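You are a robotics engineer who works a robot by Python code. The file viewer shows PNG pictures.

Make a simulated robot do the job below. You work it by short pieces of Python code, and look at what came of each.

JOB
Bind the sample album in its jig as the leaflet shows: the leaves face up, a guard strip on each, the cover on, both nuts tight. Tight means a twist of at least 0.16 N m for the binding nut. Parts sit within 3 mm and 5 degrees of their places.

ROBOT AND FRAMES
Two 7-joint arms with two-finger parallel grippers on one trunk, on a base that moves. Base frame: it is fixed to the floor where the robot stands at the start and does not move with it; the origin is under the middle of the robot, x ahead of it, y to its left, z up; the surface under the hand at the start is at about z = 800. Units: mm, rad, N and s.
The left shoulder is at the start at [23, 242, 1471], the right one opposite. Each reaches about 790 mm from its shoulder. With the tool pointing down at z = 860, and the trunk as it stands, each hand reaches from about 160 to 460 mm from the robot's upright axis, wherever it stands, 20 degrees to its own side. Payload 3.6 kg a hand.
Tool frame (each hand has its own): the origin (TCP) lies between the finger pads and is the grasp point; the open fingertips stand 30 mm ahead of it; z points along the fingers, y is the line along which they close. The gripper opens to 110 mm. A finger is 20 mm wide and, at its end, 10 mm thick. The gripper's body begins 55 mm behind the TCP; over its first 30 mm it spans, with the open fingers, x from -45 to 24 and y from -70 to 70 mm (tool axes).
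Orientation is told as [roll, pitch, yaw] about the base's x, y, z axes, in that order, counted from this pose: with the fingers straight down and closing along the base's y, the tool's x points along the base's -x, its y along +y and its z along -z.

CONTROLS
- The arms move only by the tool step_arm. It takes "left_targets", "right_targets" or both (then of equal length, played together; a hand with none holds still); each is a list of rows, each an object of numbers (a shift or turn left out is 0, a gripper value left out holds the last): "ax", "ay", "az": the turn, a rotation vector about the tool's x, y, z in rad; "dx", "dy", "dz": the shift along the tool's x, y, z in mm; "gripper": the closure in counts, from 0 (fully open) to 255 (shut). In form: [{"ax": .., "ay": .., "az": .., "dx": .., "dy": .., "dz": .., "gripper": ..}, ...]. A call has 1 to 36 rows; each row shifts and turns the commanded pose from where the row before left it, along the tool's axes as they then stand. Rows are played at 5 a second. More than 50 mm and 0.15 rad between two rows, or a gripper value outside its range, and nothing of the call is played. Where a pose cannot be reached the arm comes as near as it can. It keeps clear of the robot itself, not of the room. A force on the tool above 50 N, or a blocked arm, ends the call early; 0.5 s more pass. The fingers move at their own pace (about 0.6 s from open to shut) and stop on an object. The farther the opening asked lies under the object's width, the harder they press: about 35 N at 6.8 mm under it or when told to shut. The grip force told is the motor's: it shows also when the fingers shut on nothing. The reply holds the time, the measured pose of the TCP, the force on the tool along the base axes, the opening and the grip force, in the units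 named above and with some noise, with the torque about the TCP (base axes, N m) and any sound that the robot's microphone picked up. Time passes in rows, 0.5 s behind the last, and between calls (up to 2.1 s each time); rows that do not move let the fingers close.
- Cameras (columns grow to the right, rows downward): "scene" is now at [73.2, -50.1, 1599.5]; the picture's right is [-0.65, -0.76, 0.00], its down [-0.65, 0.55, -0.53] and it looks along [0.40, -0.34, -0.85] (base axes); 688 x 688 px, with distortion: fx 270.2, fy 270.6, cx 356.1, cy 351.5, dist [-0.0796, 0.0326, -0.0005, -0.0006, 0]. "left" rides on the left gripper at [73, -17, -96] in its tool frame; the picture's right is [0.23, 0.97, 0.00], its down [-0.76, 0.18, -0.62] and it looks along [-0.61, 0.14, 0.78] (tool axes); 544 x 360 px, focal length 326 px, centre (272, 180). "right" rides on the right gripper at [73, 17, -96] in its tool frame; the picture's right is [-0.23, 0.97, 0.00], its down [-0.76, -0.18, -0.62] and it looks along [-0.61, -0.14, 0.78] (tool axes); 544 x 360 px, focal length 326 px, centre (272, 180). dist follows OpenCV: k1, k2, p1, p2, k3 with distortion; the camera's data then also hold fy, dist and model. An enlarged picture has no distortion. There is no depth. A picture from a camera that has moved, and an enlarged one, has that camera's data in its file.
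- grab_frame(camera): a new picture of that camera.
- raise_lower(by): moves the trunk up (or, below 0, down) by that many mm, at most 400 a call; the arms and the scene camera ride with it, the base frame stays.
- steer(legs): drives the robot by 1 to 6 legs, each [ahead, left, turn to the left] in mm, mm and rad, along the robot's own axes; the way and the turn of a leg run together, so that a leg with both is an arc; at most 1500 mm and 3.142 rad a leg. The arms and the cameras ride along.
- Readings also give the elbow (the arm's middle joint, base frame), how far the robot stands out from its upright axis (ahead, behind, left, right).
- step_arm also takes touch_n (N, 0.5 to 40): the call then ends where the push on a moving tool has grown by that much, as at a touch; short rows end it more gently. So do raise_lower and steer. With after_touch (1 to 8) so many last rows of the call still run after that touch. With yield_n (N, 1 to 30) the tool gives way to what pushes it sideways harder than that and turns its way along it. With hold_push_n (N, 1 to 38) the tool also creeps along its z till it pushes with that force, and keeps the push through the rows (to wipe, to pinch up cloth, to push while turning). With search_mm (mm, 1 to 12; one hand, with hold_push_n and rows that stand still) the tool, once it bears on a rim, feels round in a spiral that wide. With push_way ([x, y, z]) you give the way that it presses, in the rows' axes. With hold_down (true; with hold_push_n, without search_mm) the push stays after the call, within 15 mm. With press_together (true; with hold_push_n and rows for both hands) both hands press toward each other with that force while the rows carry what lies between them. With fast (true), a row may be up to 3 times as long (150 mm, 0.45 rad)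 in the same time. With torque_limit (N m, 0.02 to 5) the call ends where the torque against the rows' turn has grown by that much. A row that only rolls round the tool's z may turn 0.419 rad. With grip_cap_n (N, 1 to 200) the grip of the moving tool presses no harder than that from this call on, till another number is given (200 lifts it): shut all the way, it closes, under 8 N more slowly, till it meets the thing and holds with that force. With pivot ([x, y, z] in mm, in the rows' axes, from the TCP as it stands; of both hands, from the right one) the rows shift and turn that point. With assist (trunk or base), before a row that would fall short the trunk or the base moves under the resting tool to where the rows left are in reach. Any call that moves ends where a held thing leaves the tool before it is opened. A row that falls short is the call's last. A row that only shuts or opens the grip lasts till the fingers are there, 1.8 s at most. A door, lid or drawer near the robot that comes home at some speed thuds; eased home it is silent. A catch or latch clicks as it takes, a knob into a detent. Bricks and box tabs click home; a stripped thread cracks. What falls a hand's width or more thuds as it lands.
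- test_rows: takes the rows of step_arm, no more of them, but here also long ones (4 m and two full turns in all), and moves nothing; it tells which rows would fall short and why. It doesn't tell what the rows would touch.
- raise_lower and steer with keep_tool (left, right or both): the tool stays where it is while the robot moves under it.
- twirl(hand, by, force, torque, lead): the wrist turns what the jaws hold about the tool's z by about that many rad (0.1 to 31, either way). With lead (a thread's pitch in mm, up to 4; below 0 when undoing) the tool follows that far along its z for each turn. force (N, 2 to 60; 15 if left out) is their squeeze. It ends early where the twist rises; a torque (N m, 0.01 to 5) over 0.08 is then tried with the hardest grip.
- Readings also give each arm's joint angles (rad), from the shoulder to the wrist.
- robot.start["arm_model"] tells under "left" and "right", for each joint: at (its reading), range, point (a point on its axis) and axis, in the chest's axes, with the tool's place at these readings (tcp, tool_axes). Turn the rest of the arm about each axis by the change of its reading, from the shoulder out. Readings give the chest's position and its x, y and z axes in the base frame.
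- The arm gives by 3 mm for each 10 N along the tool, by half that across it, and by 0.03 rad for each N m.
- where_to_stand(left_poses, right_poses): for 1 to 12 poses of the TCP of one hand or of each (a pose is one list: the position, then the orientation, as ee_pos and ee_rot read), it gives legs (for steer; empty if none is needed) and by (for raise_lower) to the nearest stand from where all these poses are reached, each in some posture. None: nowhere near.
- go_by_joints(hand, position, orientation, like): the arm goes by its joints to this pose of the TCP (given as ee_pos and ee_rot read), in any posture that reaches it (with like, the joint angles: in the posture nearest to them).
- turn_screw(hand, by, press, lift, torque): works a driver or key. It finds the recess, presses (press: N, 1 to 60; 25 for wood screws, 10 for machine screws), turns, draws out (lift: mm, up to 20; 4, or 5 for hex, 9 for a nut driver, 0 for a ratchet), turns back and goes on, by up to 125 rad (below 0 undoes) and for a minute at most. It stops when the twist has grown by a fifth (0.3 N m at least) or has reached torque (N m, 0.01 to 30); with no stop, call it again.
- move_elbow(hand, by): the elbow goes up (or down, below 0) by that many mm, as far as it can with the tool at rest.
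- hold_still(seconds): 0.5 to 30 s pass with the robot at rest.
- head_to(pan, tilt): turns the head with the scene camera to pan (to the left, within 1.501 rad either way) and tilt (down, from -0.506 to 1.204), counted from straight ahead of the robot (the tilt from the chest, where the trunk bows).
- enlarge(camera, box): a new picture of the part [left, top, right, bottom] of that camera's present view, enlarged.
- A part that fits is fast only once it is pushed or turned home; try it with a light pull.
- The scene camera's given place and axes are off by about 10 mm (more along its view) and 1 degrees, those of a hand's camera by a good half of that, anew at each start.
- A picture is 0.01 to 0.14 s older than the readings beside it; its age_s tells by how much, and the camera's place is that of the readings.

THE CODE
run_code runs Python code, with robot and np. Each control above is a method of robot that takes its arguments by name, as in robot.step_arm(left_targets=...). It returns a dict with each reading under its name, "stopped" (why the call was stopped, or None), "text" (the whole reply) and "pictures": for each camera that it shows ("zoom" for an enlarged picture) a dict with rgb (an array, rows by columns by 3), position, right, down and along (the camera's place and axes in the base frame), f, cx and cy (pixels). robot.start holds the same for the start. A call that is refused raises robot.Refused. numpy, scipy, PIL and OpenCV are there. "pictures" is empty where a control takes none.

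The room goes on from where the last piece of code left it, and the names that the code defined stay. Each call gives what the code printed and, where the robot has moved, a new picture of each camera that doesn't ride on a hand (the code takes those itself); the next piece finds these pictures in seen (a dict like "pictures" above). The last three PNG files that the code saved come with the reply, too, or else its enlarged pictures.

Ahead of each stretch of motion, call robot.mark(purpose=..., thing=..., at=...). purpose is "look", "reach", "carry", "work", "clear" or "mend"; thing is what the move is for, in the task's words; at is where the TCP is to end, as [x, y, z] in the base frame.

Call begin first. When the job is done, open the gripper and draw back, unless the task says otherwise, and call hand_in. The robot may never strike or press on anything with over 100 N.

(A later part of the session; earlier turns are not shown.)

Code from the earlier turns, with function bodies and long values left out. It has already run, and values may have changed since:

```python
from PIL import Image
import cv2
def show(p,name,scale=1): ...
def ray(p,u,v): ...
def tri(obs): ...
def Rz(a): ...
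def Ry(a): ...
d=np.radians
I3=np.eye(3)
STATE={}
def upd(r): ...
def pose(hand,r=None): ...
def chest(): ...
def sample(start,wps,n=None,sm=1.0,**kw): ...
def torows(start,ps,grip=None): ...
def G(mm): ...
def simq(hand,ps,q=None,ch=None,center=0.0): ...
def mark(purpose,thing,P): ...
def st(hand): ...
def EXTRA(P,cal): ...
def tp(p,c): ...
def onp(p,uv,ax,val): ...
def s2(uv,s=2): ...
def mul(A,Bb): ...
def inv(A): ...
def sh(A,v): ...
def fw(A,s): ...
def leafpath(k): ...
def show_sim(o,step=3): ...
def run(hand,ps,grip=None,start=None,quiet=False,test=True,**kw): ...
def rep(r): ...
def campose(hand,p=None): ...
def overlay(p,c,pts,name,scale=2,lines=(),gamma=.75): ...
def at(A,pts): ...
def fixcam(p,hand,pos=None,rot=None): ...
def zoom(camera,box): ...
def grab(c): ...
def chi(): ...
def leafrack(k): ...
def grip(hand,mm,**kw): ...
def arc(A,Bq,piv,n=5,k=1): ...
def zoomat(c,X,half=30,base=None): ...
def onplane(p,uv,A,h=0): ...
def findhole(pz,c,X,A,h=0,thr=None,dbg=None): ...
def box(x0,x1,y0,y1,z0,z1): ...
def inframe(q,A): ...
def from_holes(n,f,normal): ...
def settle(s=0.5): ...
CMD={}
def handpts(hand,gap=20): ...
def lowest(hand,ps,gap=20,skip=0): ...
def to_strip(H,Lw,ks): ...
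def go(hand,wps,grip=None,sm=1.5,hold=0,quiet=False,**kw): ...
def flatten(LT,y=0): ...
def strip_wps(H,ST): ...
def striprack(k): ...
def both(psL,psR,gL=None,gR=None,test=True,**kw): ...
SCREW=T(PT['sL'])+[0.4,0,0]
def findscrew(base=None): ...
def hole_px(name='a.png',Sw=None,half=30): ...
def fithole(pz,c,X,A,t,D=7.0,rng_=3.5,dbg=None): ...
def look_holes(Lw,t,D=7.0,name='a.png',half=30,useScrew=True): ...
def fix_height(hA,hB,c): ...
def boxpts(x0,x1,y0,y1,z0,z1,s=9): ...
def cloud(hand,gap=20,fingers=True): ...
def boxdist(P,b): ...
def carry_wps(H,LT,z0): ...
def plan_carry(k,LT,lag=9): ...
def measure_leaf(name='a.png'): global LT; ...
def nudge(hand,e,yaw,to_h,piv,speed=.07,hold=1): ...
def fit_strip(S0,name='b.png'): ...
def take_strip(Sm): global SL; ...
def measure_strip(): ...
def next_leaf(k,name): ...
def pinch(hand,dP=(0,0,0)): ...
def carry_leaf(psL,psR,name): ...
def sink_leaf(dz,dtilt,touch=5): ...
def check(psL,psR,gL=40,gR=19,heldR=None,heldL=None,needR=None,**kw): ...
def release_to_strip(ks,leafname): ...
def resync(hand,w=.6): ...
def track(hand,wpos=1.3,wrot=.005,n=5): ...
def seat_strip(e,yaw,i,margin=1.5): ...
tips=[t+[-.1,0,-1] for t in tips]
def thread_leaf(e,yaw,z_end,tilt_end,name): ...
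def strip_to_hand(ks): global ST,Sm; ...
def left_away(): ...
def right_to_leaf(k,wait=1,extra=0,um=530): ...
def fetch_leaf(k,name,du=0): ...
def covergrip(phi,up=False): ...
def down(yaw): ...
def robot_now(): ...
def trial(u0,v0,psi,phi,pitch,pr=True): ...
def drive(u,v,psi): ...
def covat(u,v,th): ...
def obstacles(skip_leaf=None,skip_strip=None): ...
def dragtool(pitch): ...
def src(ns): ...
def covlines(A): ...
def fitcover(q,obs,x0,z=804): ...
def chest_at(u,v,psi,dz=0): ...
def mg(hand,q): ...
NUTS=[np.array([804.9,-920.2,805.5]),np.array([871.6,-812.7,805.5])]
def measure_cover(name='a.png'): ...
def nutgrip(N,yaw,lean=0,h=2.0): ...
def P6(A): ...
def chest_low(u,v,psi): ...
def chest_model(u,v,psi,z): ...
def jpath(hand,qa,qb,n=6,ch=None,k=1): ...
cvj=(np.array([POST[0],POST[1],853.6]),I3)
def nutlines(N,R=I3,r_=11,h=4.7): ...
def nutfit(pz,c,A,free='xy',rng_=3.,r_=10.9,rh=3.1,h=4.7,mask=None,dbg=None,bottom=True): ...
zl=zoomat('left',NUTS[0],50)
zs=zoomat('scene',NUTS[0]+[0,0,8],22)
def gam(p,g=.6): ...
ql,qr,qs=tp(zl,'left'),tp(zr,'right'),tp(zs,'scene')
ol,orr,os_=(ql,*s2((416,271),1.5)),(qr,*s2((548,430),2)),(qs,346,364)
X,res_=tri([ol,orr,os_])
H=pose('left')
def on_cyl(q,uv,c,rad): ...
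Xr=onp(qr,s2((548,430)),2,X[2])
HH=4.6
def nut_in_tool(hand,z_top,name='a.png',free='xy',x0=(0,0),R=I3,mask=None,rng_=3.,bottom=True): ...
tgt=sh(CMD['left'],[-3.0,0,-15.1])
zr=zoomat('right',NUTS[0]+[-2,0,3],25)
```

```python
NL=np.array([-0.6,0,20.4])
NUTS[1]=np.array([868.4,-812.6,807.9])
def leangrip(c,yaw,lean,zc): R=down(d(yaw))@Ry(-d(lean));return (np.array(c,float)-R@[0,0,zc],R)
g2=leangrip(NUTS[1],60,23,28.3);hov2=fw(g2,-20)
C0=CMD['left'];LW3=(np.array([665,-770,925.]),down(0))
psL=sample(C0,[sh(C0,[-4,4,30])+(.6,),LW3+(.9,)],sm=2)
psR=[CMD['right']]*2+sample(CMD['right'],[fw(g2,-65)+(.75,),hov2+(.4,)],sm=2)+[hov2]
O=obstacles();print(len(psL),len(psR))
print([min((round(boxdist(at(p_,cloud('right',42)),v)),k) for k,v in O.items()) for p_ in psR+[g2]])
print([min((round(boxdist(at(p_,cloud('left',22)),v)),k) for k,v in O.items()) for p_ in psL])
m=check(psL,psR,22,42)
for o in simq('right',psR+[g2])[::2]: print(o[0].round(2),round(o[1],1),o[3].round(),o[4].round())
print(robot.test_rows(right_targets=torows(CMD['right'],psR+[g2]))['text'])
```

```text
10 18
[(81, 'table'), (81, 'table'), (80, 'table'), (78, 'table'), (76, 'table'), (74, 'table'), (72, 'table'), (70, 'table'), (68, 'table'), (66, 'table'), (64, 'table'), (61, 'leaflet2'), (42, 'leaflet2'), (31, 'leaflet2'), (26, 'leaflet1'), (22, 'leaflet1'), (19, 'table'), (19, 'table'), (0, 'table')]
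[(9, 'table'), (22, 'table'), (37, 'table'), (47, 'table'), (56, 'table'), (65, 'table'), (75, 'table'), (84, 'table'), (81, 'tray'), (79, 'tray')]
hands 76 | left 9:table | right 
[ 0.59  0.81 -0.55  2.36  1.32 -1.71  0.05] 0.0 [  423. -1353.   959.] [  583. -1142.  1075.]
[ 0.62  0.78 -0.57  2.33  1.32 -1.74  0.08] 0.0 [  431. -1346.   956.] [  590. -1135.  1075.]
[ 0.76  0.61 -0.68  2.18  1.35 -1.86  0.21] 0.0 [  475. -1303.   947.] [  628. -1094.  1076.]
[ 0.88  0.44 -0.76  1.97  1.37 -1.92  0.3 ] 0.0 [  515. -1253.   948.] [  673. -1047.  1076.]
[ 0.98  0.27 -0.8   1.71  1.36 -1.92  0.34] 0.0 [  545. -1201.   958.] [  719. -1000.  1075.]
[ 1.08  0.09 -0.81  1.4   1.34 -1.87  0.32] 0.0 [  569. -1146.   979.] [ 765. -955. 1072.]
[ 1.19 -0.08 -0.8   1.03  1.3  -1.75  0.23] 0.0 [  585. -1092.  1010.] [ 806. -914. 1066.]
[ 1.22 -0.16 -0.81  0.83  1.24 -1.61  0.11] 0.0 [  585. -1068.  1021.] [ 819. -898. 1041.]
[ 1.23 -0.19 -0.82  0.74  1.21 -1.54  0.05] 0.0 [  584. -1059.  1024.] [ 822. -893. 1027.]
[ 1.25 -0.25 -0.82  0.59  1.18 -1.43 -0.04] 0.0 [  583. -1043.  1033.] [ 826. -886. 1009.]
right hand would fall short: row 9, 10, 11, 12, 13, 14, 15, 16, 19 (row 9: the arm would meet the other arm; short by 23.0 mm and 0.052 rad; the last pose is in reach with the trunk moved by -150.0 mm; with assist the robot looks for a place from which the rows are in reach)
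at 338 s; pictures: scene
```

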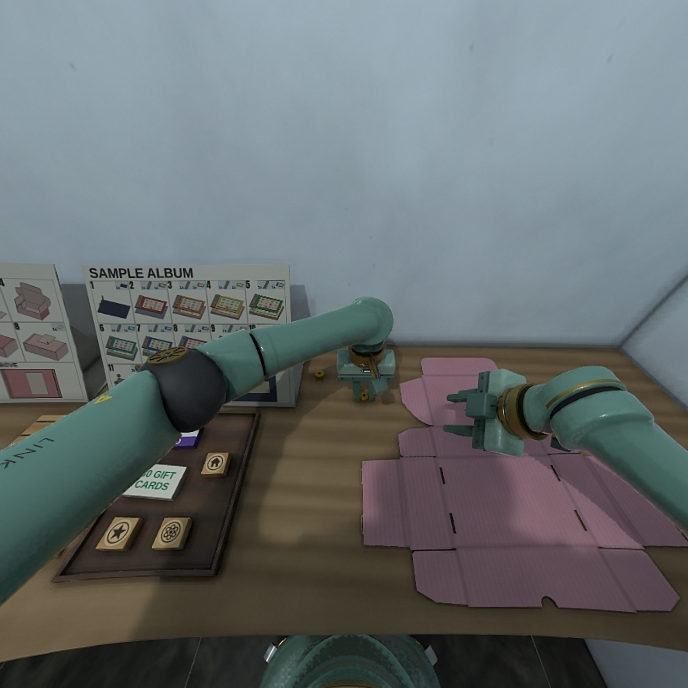

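```python
mark('reach','binding nut (far one; the left hand lifts the near one)',g2[0])
r=both(psL,psR);print(pose('right')[0]-hov2[0])
H=pose('right');dbg=[]
zr=zoomat('right',NUTS[1],50);X,s_=nutfit(zr,'right',(NUTS[1],I3),'xyz',4,h=HH,rh=3.3,r_=11,dbg=dbg);print('nut',X,s_,'in tool',H[1].T@(X-H[0]))
X2,s_=nutfit(zr,'right',(NUTS[1],I3),'xy',4,h=HH,rh=3.3,r_=11);print('nut',X2,s_,'in tool',H[1].T@(X2-H[0]))
Image.fromarray(cv2.resize(dbg[0],None,fx=1.5,fy=1.5,interpolation=cv2.INTER_CUBIC)).save('a.png')
zs=zoomat('scene',NUTS[1]+[0,-20,40],50);overlay(zs,'scene',[],'b.png',1.5,nutlines(NUTS[1]))
x=nut_in_tool('left',21,'c.png',free='xyz',mask=lambda P:np.abs(P[:,1])<9.3)
```

```text
left P [ 665.65 -769.66  923.  ] z [-0. -0. -1.] x [-1.  0.  0.] gap 20.5 gf 35.0 F [-0.17  0.36 -0.6 ] q [ 1.61  0.65 -1.55  2.02  2.06 -1.89  1.99] elbow [ 582.62 -492.13 1119.8 ]
right P [ 858.37 -827.64  854.2 ] z [ 0.19  0.34 -0.92] x [-0.46 -0.8  -0.39] gap 42.3 gf 0.1 F [1.12 0.2  0.1 ] q [ 1.24 -0.2  -0.82  0.72  1.22 -1.53  0.05] elbow [  583.56 -1054.56  1027.1 ]
[-0.59  1.3   1.84]
nut [ 866.32 -813.7   809.66] 0.81 in tool [ 2.56  0.03 47.28]
nut [ 867.5 -812.1  807.9] 0.74 in tool [ 1.43 -0.2  49.66]
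left nut top in tool [-0.47  0.07 20.05] 0.84
at 342 s; pictures: scene, a.png, b.png, c.png
```

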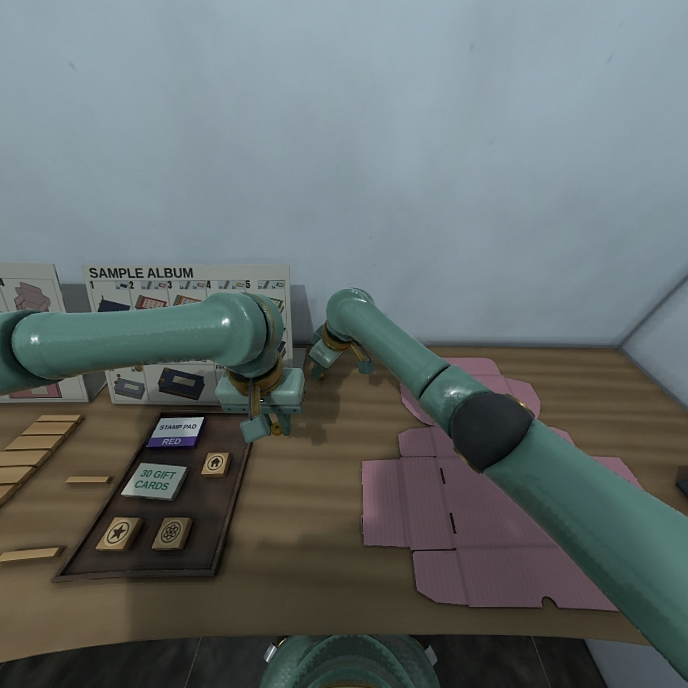

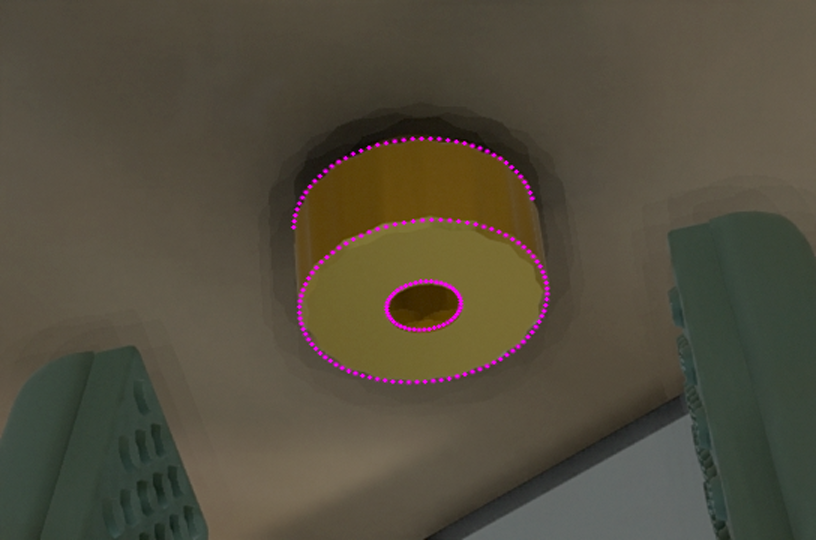

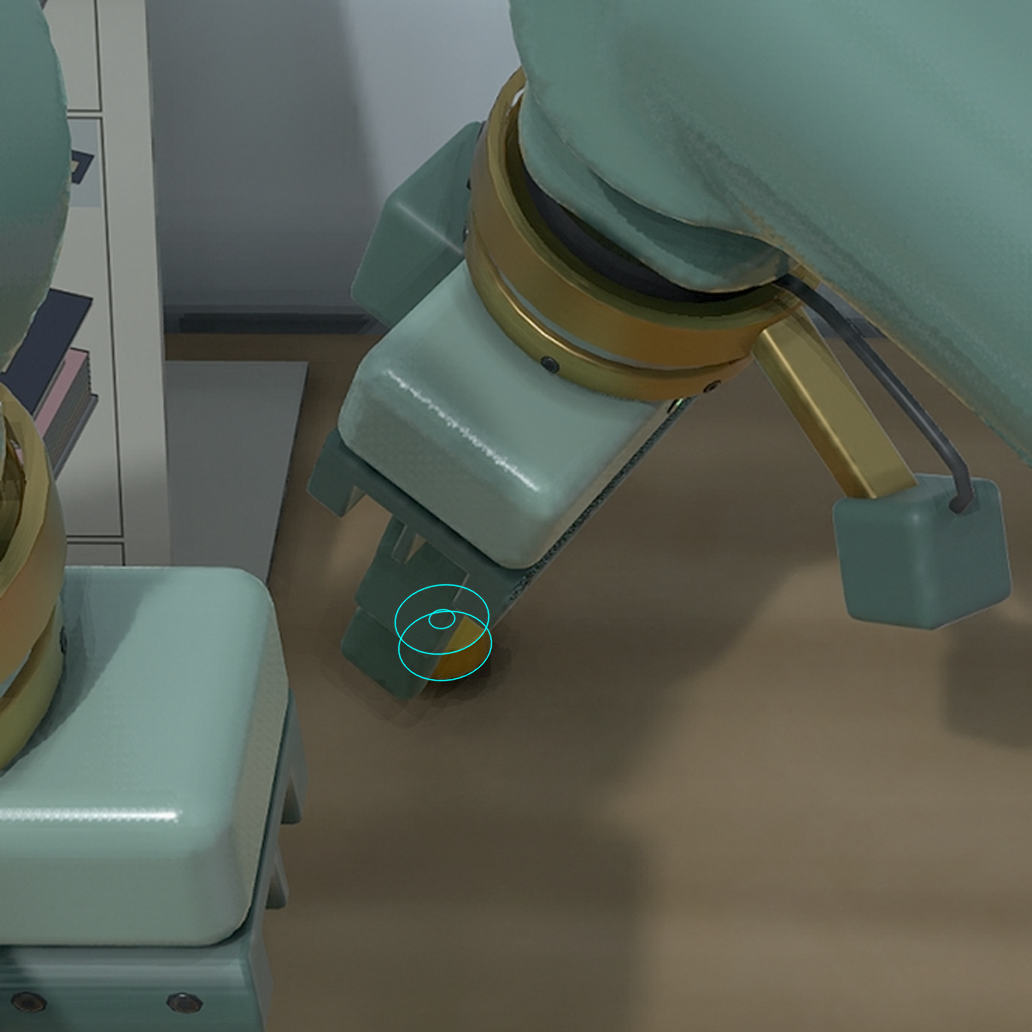

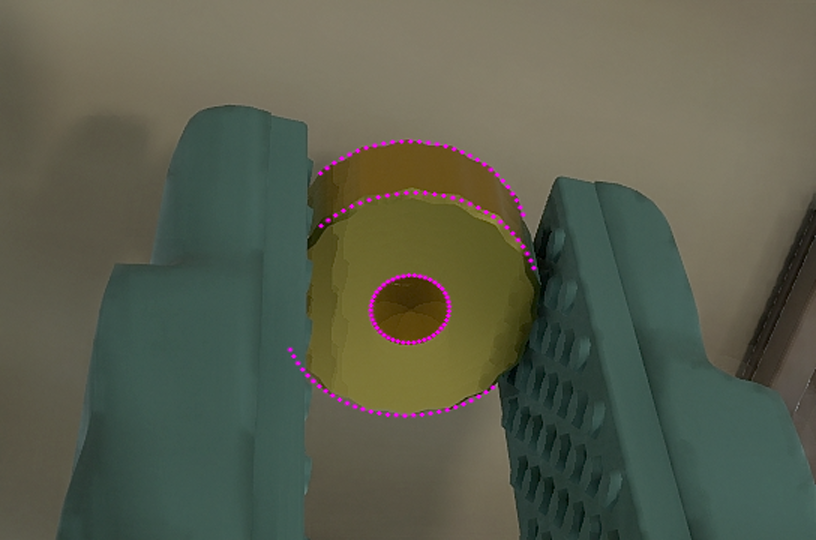

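```python
tgt=fw(CMD['right'],19.5)
mark('reach','binding nut (far one)',tgt[0])
r=go('right',[tgt+(.2,)],sm=1,touch_n=5)
H=pose('right');dbg=[]
zr=zoomat('right',NUTS[1],50);X,s_=nutfit(zr,'right',(NUTS[1],I3),'xyz',4,h=HH,rh=3.3,r_=11,dbg=dbg);xt=H[1].T@(X-H[0]);print('nut',X,s_,'in tool',xt)
Image.fromarray(cv2.resize(dbg[0],None,fx=1.5,fy=1.5,interpolation=cv2.INTER_CUBIC)).save('a.png')
if not r['stopped'] and abs(xt[1])<3 and 26<xt[2]<30.5:
    t=CMD['right'];r=run('right',[t],grip={0:255},start=t,test=False,grip_cap_n=4)
    zr=zoomat('right',NUTS[1],50);show(zr,'b.png',1.5)
```

```text
right P [ 863.84 -821.65  833.6 ] z [ 0.2   0.34 -0.92] x [-0.46 -0.8  -0.39] gap 42.3 gf 0.1 F [ 0.47 -0.77 -0.3 ] q [ 1.26 -0.26 -0.83  0.57  1.19 -1.42 -0.05] elbow [  583.42 -1040.38  1034.9 ]
nut [ 867.75 -813.94  808.55] 0.77 in tool [ 1.81  0.49 26.43]
right P [ 864.  -820.8  834.6] z [ 0.19  0.34 -0.92] x [-0.46 -0.8  -0.39] gap 21.9 gf 4.5 F [0.14 0.18 1.8 ] q [ 1.27 -0.26 -0.82  0.56  1.19 -1.42 -0.06] elbow [  581.32 -1040.15  1039.6 ]
at 345 s; pictures: scene, a.png, b.png
```

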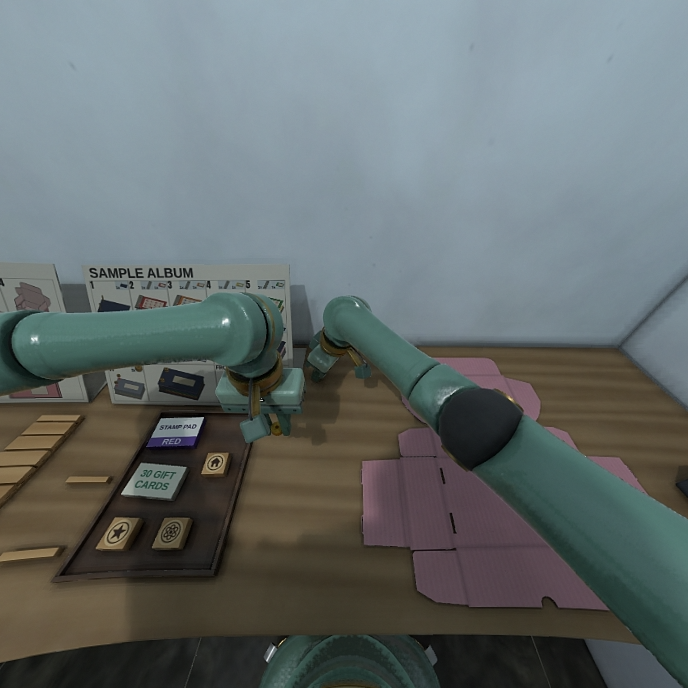

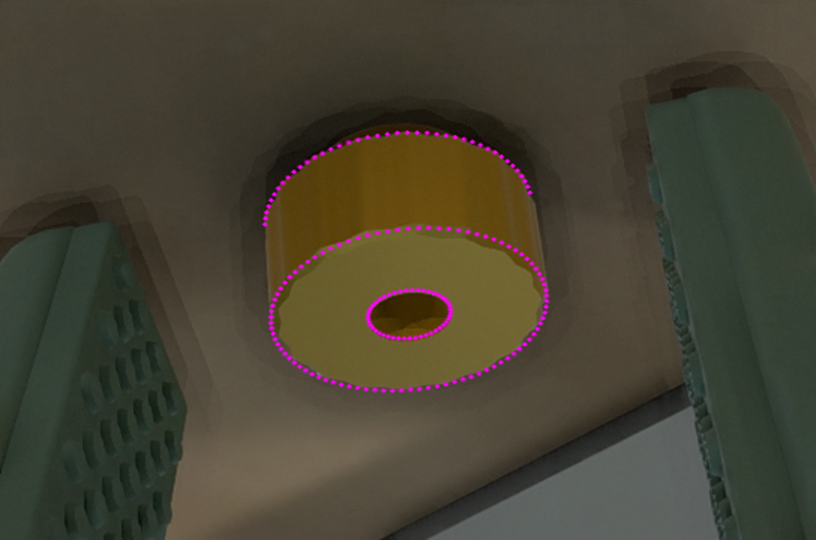

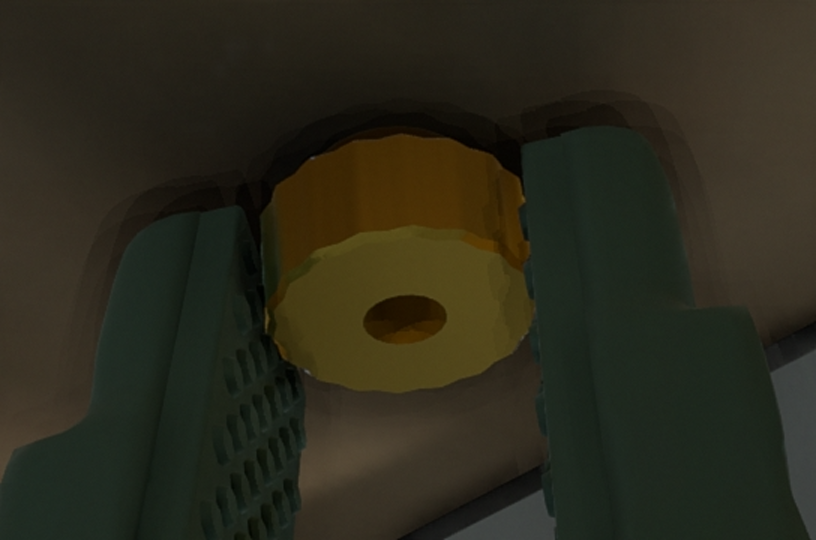

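```python
C0=CMD['right'];piv=np.array([1.8,0,26.8]);c0=at(C0,piv)[0]
c1=c0+down(d(60))[:,0]*88+[0,0,-.3];R1=down(d(60));E1=(c1-R1@piv,R1)
ps=sample(C0,arc(C0,E1,piv,8,.45),sm=1.5)
O=obstacles();del O['table']
print(len(ps),[min((round(boxdist(at(p_,cloud('right',22)),v)),k) for k,v in O.items()) for p_ in ps]);check([],ps,22,22)
for o in simq('right',ps)[::3]: print(o[0].round(2),round(o[1],1))
mark('carry','binding nut (far one, clear of the leaflet)',E1[0])
r=run('right',ps+[ps[-1]],grip={-1:G(29)},start=C0,grip_cap_n=4);CMD['right']=ps[-1]
x=nut_in_tool('right',22,free='xyz',x0=(1.5,0),rng_=4)
```

```text
9 [(20, 'leaflet3'), (26, 'leaflet3'), (32, 'leaflet3'), (38, 'leaflet3'), (45, 'leaflet3'), (51, 'leaflet3'), (58, 'leaflet3'), (58, 'leaflet8'), (58, 'leaflet8')]
hands 86 | left  | right 1:table 1:table 2:table 2:table 2:table 3:table 3:table 3:table 4:table
[ 1.25 -0.24 -0.83  0.6   1.19 -1.46 -0.02] 0.0
[ 1.25 -0.22 -0.84  0.66  1.23 -1.68  0.11] 0.0
[ 1.26 -0.21 -0.85  0.69  1.28 -1.91  0.23] 0.0
right P [ 825.9  -889.07  836.5 ] z [ 0.  0. -1.] x [-0.5  -0.87 -0.  ] gap 29.3 gf 0.1 F [-0.07  0.63 -0.5 ] q [ 1.26 -0.21 -0.84  0.68  1.29 -2.    0.27] elbow [  586.26 -1052.3   1030.7 ]
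right nut top in tool [ 3.05  0.44 22.43] 0.87
at 348 s; pictures: scene, a.png
```

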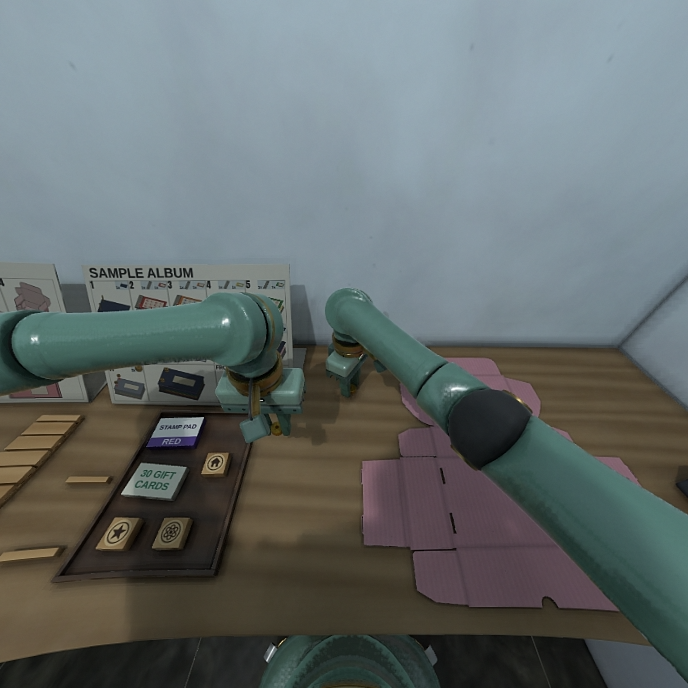

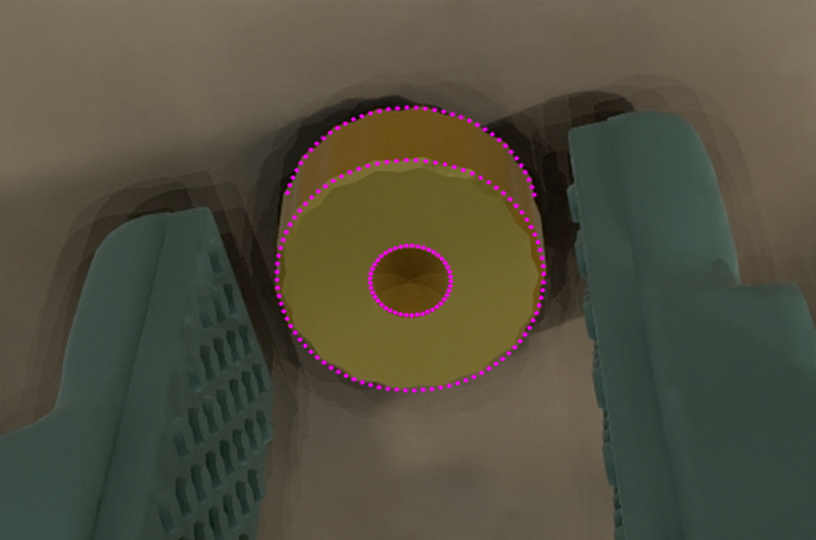

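```python
H=pose('right');z_=zoomat('right',at(H,[1.5,0,22+HH])[0],52);q_=tp(z_,'right')
for uv in((211,208),(570,130)):
    o_,dd=ray(q_,*s2(uv,1.5));o_=H[1].T@(o_-H[0]);dd=H[1].T@dd;print(o_+dd*(30-o_[2])/dd[2])
C0=CMD['right'];t=sh(C0,C0[1]@[2.9,0.4,2.1])
mark('reach','binding nut (far one)',t[0])
r=run('right',[t,t,t],grip={2:255},start=C0,test=False,grip_cap_n=200);CMD['right']=t
x=nut_in_tool('right',21,free='xyz',mask=lambda P:np.abs(P[:,1])<9.3)
```

```text
[  9.37 -15.3   30.  ]
[ 9.42 15.44 30.  ]
right P [ 823.1  -892.04  834.6 ] z [ 0.  0. -1.] x [-0.5  -0.87 -0.  ] gap 20.6 gf 35.0 F [-0.41 -0.3   0.  ] q [ 1.24 -0.2  -0.84  0.71  1.3  -2.01  0.28] elbow [  583.86 -1056.85  1026.9 ]
right nut top in tool [-0.43 -0.21 19.72] 0.87
at 349 s; pictures: scene, a.png
```

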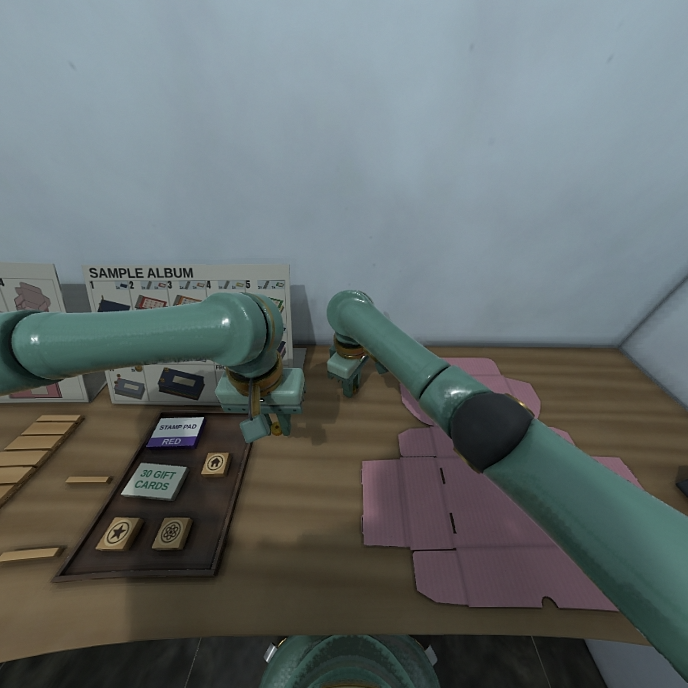

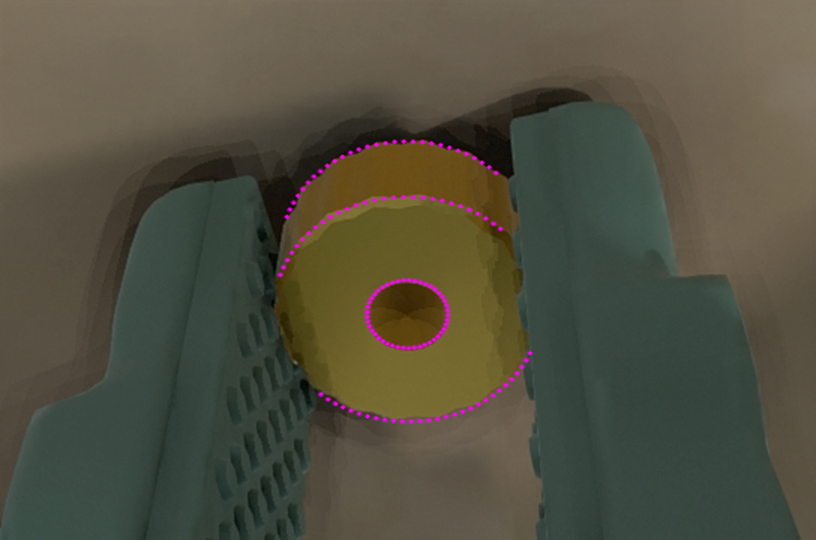

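```python
CHrel=mul(inv(robot_now()),chest())
C0=CMD['right'];RW3=(np.array([690,-1010,930.]),down(d(45)))
psLift=sample(C0,[sh(C0,[-6,-3,30])+(.6,),RW3+(.9,)],sm=2)
qR0=simq('right',psLift)[-1][0];qL0=np.array(STATE['left_joint angles']);print(qR0.round(2))
for u_,v_,ps_ in[(80,-60,0),(80,-90,0),(110,-90,0),(110,-120,0),(140,-90,0),(100,-80,8),(130,-70,8)]:
    Mv=mul((np.array([u_,v_,0.]),Rz(d(ps_))),inv(robot_now()));ch=chest_at(u_,v_,ps_)
    sR=mul(Mv,RW3);sL=mul(Mv,CMD['left'])
    wL=(tips[1]+[0,0,25],sL[1]);wR=(tips[0]+[0,0,25],down(d(60)));aw=(np.array([620,200,960.]),sL[1])
    oR=simq('right',sample(sR,[sh(wR,[0,0,40]),wR]),qR0,ch)
    oL=simq('left',sample(sL,[wL]),qL0,ch);oL2=simq('left',sample(wL,[aw]),oL[-1][0],ch)
    print(u_,v_,ps_,'R',oR[-1][0].round(2),round(max(o[1] for o in oR),1),oR[-1][3].round(),'\n   L',oL[-1][0].round(2),round(max(o[1] for o in oL),1),'elbow v',round(max(o[3][1] for o in oL)),'away',round(max(o[3][1] for o in oL2)),sL[0].round(),sR[0].round())
```

```text
[ 1.18  0.43 -0.99  1.88  2.25 -2.65  1.51]
80 -60 0 R [ 1.06 -0.2  -1.03  1.45  1.87 -2.7   1.36] 0.0 [ 405. -216.  976.] 
   L [ 1.53  0.45 -1.52  1.63  1.97 -1.87  1.79] 0.0 elbow v 337 away 385 [512.  69. 925.] [ 541. -171.  930.]
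80 -90 0 R [ 1.04 -0.31 -0.99  1.33  1.75 -2.67  1.28] 0.0 [ 395. -213.  981.] 
   L [ 1.52  0.53 -1.51  1.67  1.97 -1.87  1.74] 0.0 elbow v 311 away 369 [512.  39. 925.] [ 541. -201.  930.]
110 -90 0 R [ 1.06 -0.27 -1.1   1.44  1.86 -2.67  1.43] 0.0 [ 429. -225.  979.] 
   L [ 1.53  0.58 -1.53  1.81  1.96 -1.86  1.83] 0.0 elbow v 311 away 385 [542.  39. 925.] [ 571. -201.  930.]
110 -120 0 R [ 1.08 -0.36 -1.11  1.31  1.75 -2.56  1.32] 0.0 [ 424. -228.  992.] 
   L [ 1.51  0.66 -1.52  1.84  1.96 -1.86  1.78] 0.0 elbow v 289 away 367 [542.   9. 925.] [ 571. -231.  930.]
140 -90 0 R [ 1.08 -0.24 -1.19  1.55  1.93 -2.65  1.54] 0.0 [ 463. -233.  980.] 
   L [ 1.53  0.61 -1.56  1.93  1.95 -1.85  1.92] 0.0 elbow v 311 away 400 [572.  39. 925.] [ 601. -201.  930.]
100 -80 8 R [ 1.1  -0.05 -1.11  1.62  1.98 -2.64  1.55] 0.0 [ 464. -233.  979.] 
   L [ 1.54  0.32 -1.54  1.58  1.97 -1.87  1.87] 0.0 elbow v 356 away 371 [510. 108. 925.] [ 572. -126.  930.]
130 -70 8 R [ 1.12  0.   -1.19  1.75  2.03 -2.62  1.66] 0.0 [ 499. -237.  980.] 
   L [ 1.55  0.34 -1.57  1.7   1.97 -1.86  1.97] 0.0 elbow v 367 away 394 [540. 118. 925.] [ 602. -116.  930.]
at 349 s; pictures: none, as the robot has not moved
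```

```python
def chest_model(u,v,psi,z):
    p_=np.interp(z,[1158,1231.6,1340,1470],[.175,.111,.046,.009])
    return mul((np.array([u,v,0.]),Rz(d(psi))),(np.array([np.interp(z,[1158,1231.6,1340,1470],[62.6,37.8,14.5,2.4]),0,z]),Ry(p_)))
def trunk_sim(hand,A,q,u,v,psi,z0,z1):
    for z_ in np.linspace(z0,z1,6): o=simq(hand,[A],q,chest_model(u,v,psi,z_))[0];q=o[0]
    return o
for z_ in(1260,1340):
  for u_,v_,ps_ in[(130,-70,0),(160,-70,0),(160,-100,0),(160,-80,8)]:
    Mv=mul((np.array([u_,v_,0.]),Rz(d(ps_))),inv(robot_now()));ch=chest_model(u_,v_,ps_,z_)
    sR=mul(Mv,RW3);sL=mul(Mv,CMD['left'])
    a=trunk_sim('right',sR,qR0,u_,v_,ps_,1158,z_);b=trunk_sim('left',sL,qL0,u_,v_,ps_,1158,z_)
    wL=(tips[1]+[0,0,25],sL[1]);wR=(tips[0]+[0,0,25],down(d(60)));aw=(np.array([680,150,980.]),sL[1])
    oR=simq('right',sample(sR,[sh(wR,[0,0,40]),wR]),a[0],ch)
    oL=simq('left',sample(sL,[wL]),b[0],ch);oL2=simq('left',sample(wL,[aw]),oL[-1][0],ch)
    print(z_,u_,v_,ps_,'R',oR[-1][0].round(2),round(max(o[1] for o in oR+[a]),1),oR[-1][3].round(),'\n   L',oL[-1][0].round(2),round(max(o[1] for o in oL+[b]),1),'elbow v',round(max(o[3][1] for o in oL)),'away',round(max(o[3][1] for o in oL2)),round(oL2[-1][1]),sL[0].round(),sR[0].round())
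```

```text
1260 130 -70 0 R [ 0.7  -0.25 -0.99  1.33  1.27 -2.36  0.91] 0.0 [ 362. -210. 1024.] 
   L [ 1.25  0.45 -1.57  1.58  1.7  -1.67  1.68] 0.0 elbow v 309 away 322 0 [562.  59. 925.] [ 591. -181.  930.]
1260 160 -70 0 R [ 0.64 -0.23 -1.03  1.44  1.31 -2.45  1.03] 0.0 [ 378. -215. 1011.] 
   L [ 1.24  0.5  -1.6   1.71  1.68 -1.68  1.78] 0.0 elbow v 312 away 343 0 [592.  59. 925.] [ 621. -181.  930.]
1260 160 -100 0 R [ 0.68 -0.31 -1.06  1.31  1.26 -2.35  0.99] 0.0 [ 384. -222. 1026.] 
   L [ 1.23  0.58 -1.59  1.75  1.67 -1.67  1.73] 0.0 elbow v 289 away 330 0 [592.  29. 925.] [ 621. -211.  930.]
1260 160 -80 8 R [ 0.62 -0.14 -0.97  1.55  1.38 -2.52  1.17] 0.0 [ 400. -223. 1002.] 
   L [ 1.25  0.33 -1.6   1.57  1.69 -1.69  1.8 ] 0.0 elbow v 337 away 316 0 [570. 108. 925.] [ 632. -126.  930.]
1340 130 -70 0 R [ 0.61 -0.3  -0.95  1.02  0.92 -1.94  0.54] 0.0 [ 334. -196. 1103.] 
   L [ 1.07  0.35 -1.57  1.29  1.54 -1.49  1.47] 0.0 elbow v 284 away 290 0 [562.  59. 925.] [ 591. -181.  930.]
1340 160 -70 0 R [ 0.53 -0.27 -0.98  1.16  0.93 -2.02  0.63] 0.0 [ 345. -205. 1086.] 
   L [ 1.05  0.4  -1.6   1.44  1.51 -1.51  1.57] 0.0 elbow v 288 away 316 0 [592.  59. 925.] [ 621. -181.  930.]
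1340 160 -100 0 R [ 0.58 -0.36 -1.01  1.01  0.9  -1.93  0.61] 0.0 [ 352. -208. 1104.] 
   L [ 1.05  0.48 -1.59  1.48  1.51 -1.49  1.53] 0.0 elbow v 263 away 302 0 [592.  29. 925.] [ 621. -211.  930.]
1340 160 -80 8 R [ 0.49 -0.19 -0.9   1.27  0.94 -2.08  0.73] 0.0 [ 360. -215. 1074.] 
   L [ 1.06  0.24 -1.6   1.28  1.53 -1.52  1.58] 0.0 elbow v 309 away 282 0 [570. 108. 925.] [ 632. -126.  930.]
at 349 s; pictures: none, as the robot has not moved
```

```python
m=check([],psLift,22,22)
mark('carry','binding nuts',RW3[0])
r=run('right',psLift,start=CMD['right']);CMD['right']=RW3
r=upd(robot.raise_lower(by=140,keep_tool='both'));rep(r);st('left');st('right');print(chest()[0],STATE['stands out'])
assert not r['stopped'] and pose('left')[0][2]>915 and pose('right')[0][2]>915
CMD['left']=pose('left');CMD['right']=pose('right')
Mv=mul((np.array([153,-78,0.]),Rz(0)),inv(robot_now()))
mark('carry','binding nuts',mul(Mv,CMD['left'])[0])
r=drive(153,-78,0)
CMD['left']=pose('left');CMD['right']=pose('right');st('left');st('right')
MK=lambda P:np.abs(P[:,1])<9.3
x=nut_in_tool('left',21,None,free='xyz',mask=MK);x=nut_in_tool('right',21,None,free='xyz',mask=MK)
L15=grab('left');overlay(L15,'left',list(tips)+[SCREW],'a.png',2,covlines(cvj))
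Z15=zoomat('scene',[560,0,870],70);overlay(Z15,'scene',list(tips)+[SCREW],'b.png',1.5,covlines(cvj))
R15=grab('right');overlay(R15,'right',list(tips),'c.png',1.5,covlines(cvj))
```

```text
hands 73 | left  | right 8:table
right P [  689.58 -1007.66   931.  ] z [-0. -0. -1.] x [-0.71 -0.71  0.  ] gap 20.6 gf 34.9 F [-0.6   1.04  0.1 ] q [ 1.31  0.48 -1.14  1.88  2.16 -2.4   1.37] elbow [  575.24 -1261.53  1045.  ]
left P [ 665.78 -769.93  921.2 ] z [-0. -0. -1.] x [-1.  0.  0.] gap 20.5 gf 34.9 F [0.16 1.07 0.2 ] q [ 1.2   0.55 -1.57  1.68  1.67 -1.66  1.68] elbow [ 536.58 -517.84 1177.4 ]
right P [  690.51 -1007.77   930.2 ] z [-0. -0. -1.] x [-0.71 -0.71  0.  ] gap 20.6 gf 34.8 F [-0.04  0.31 -0.2 ] q [ 0.84  0.33 -0.99  1.54  1.57 -2.17  0.87] elbow [  495.38 -1218.04  1094.3 ]
[ 255.29 -894.95 1296.7 ] [518.0, 302.0, 441.0, 396.0]
robot at [152.97 -77.09   0.  ] -0.4 [518.0, 299.0, 442.0, 396.0]
right [1.7  2.99 1.8 ] [-2. -2. -4.]
left [1.67 4.08 2.1 ] [-3. -1. -1.]
left P [588.67  52.81 923.3 ] z [-0. -0. -1.] x [-1. -0.  0.] gap 20.5 gf 34.7 F [-0.69 -0.65 -0.4 ] q [ 1.2   0.55 -1.57  1.68  1.67 -1.66  1.68] elbow [ 457.97  303.87 1177.9 ]
right P [ 615.58 -185.88  932.  ] z [ 0. -0. -1.] x [-0.7  -0.71  0.  ] gap 20.6 gf 35.0 F [-0.45 -0.21 -0.6 ] q [ 0.85  0.34 -0.99  1.54  1.57 -2.17  0.87] elbow [ 420.54 -399.87 1095.8 ]
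left nut top in tool [-0.38 -0.01 19.88] 0.85
right nut top in tool [-1.14 -0.31 20.4 ] 0.78
at 359 s; pictures: scene, a.png, b.png, c.png
```

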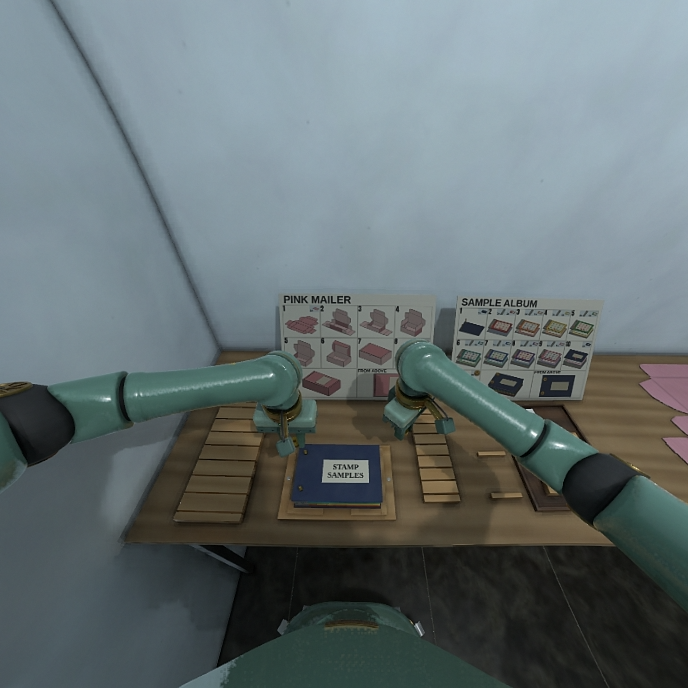

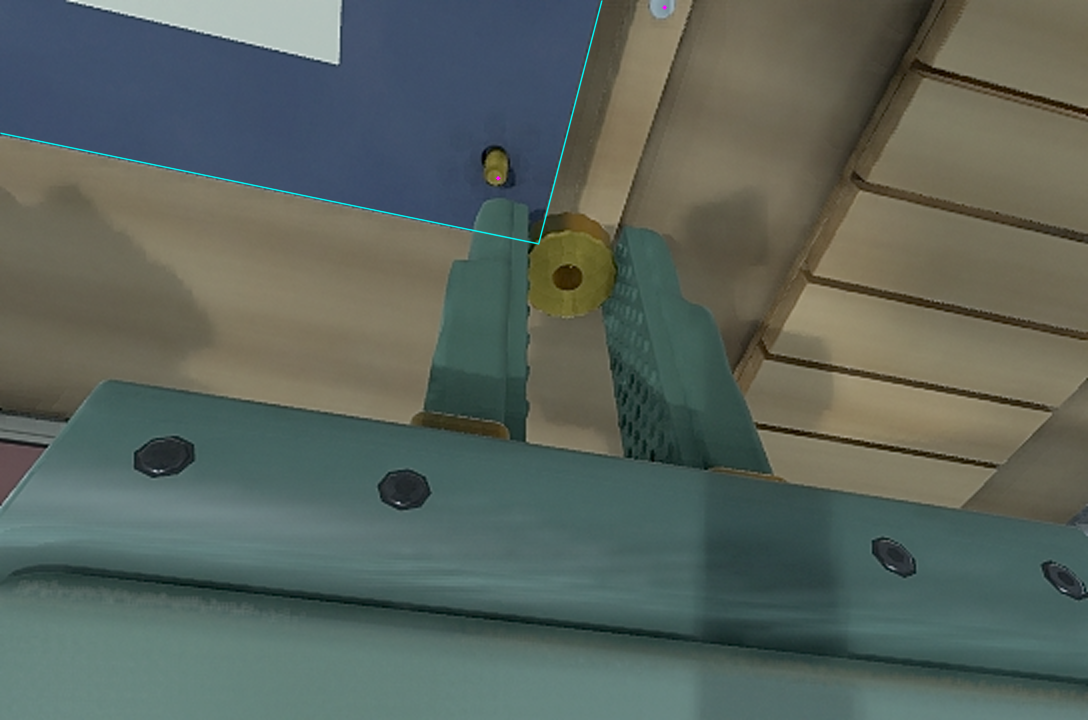

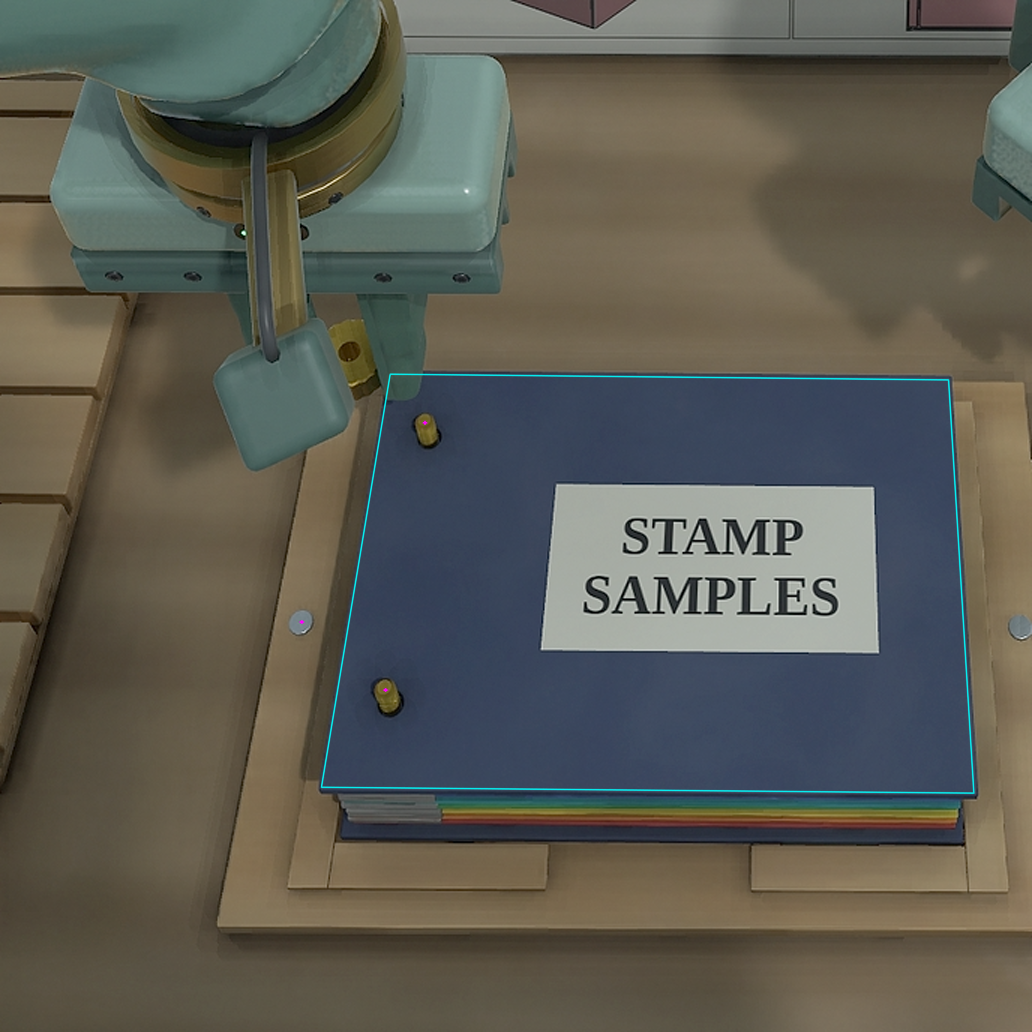

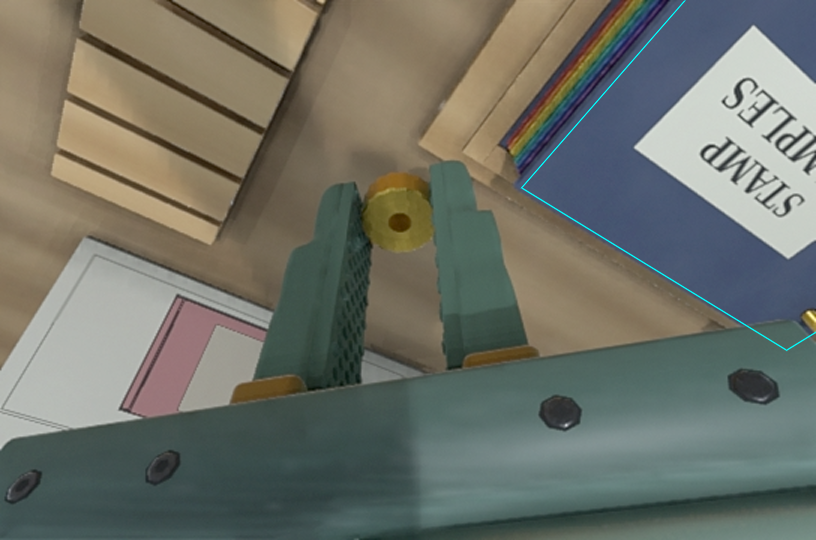

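```python
z1=zoomat('left',tips[1],30);z2=zoomat('left',SCREW,30)
LAB=None
H=pose('left')
z3=zoom('left',[125,0,215,60])
out=[overlay(z1,'left',[tips[1]],None,1,gamma=.65),overlay(z2,'left',[SCREW],None,1,gamma=.65)]
Image.fromarray(np.hstack(out)).save('a.png');show(z3,'b.png',1)
print(findscrew())
```

```text
(array([-0.37, -0.52,  0.  ]), array([4.9, 7.4]))
at 359 s; pictures: a.png, b.png
```

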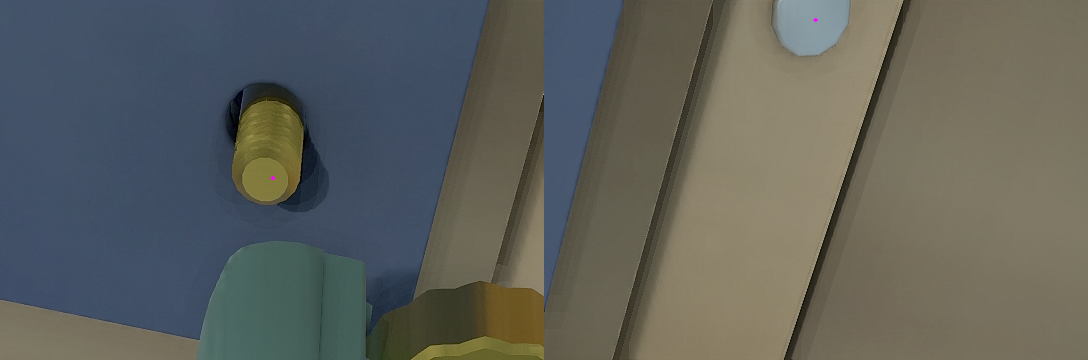

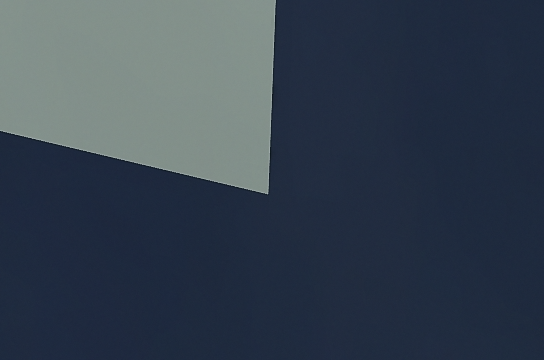

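```python
q_=tp(z1,'left');tipS=onp(q_,(265,179),2,tips[1][2]);offL=tipS-tips[1];print('seen tip - known',offL)
ZC=853.6
dbg=[];hc,_,sc_,_=fithole(z1,'left',np.array([tips[1][0],tips[1][1],ZC]),(np.zeros(3),I3),0,7.1,dbg=dbg);print('hole - post',hc-tipS,sc_)
HOLEOFF=[None,(hc-tipS)*[1,1,0]]
LABC=onp(tp(z3,'left'),(269,194),2,ZC+.3)-offL;print(LABC)
R55=down(d(55));nx=np.array([-0.5,0,0])
hov=(tips[1]+[0,0,44]-R55@nx,R55)
ps=sample(CMD['left'],[hov],sm=1.5)+[hov]
check(ps,[],22,22)
mark('carry','binding nut (far post)',tips[1]+[0,0,32])
r=run('left',ps,start=CMD['left']);CMD['left']=hov;print(pose('left')[0]-hov[0])
L15=grab('left');overlay(L15,'left',list(tips)+[LABC],'a.png',2,covlines(cvj))
def circ(c,r_,n=40): t=np.linspace(0,2*np.pi,n);return np.array(c,float)+np.stack([np.cos(t),np.sin(t),0*t],1)*r_
z1=zoomat('left',tips[1]-[0,0,8],30);z2=zoomat('left',tips[0],30)
Image.fromarray(np.hstack([overlay(z1,'left',[],None,1,[circ([*(tips[1]+HOLEOFF[1])[:2],ZC],3.55)],gamma=.6),overlay(z2,'left',[tips[0]],None,1,gamma=.6)])).save('b.png')
zs=zoomat('scene',tips[1]+[0,0,8],20);overlay(zs,'scene',[tips[1]],'c.png',1)
```

```text
seen tip - known [ 0.26 -0.61  0.  ]
hole - post [ -0.66  -0.67 -11.21] 0.84
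[571.21  -7.4  853.9 ]
hands 65 | left  | right 
left P [587.22  33.79 909.4 ] z [ 0.  0. -1.] x [-0.58 -0.82 -0.  ] gap 20.5 gf 35.6 F [ 0.45 -0.01 -0.7 ] q [ 1.2   0.49 -1.62  1.64  1.64 -1.62  2.65] elbow [ 464.85  285.22 1172.2 ]
[ 0.92 -0.84  0.59]
at 361 s; pictures: scene, a.png, b.png, c.png
```

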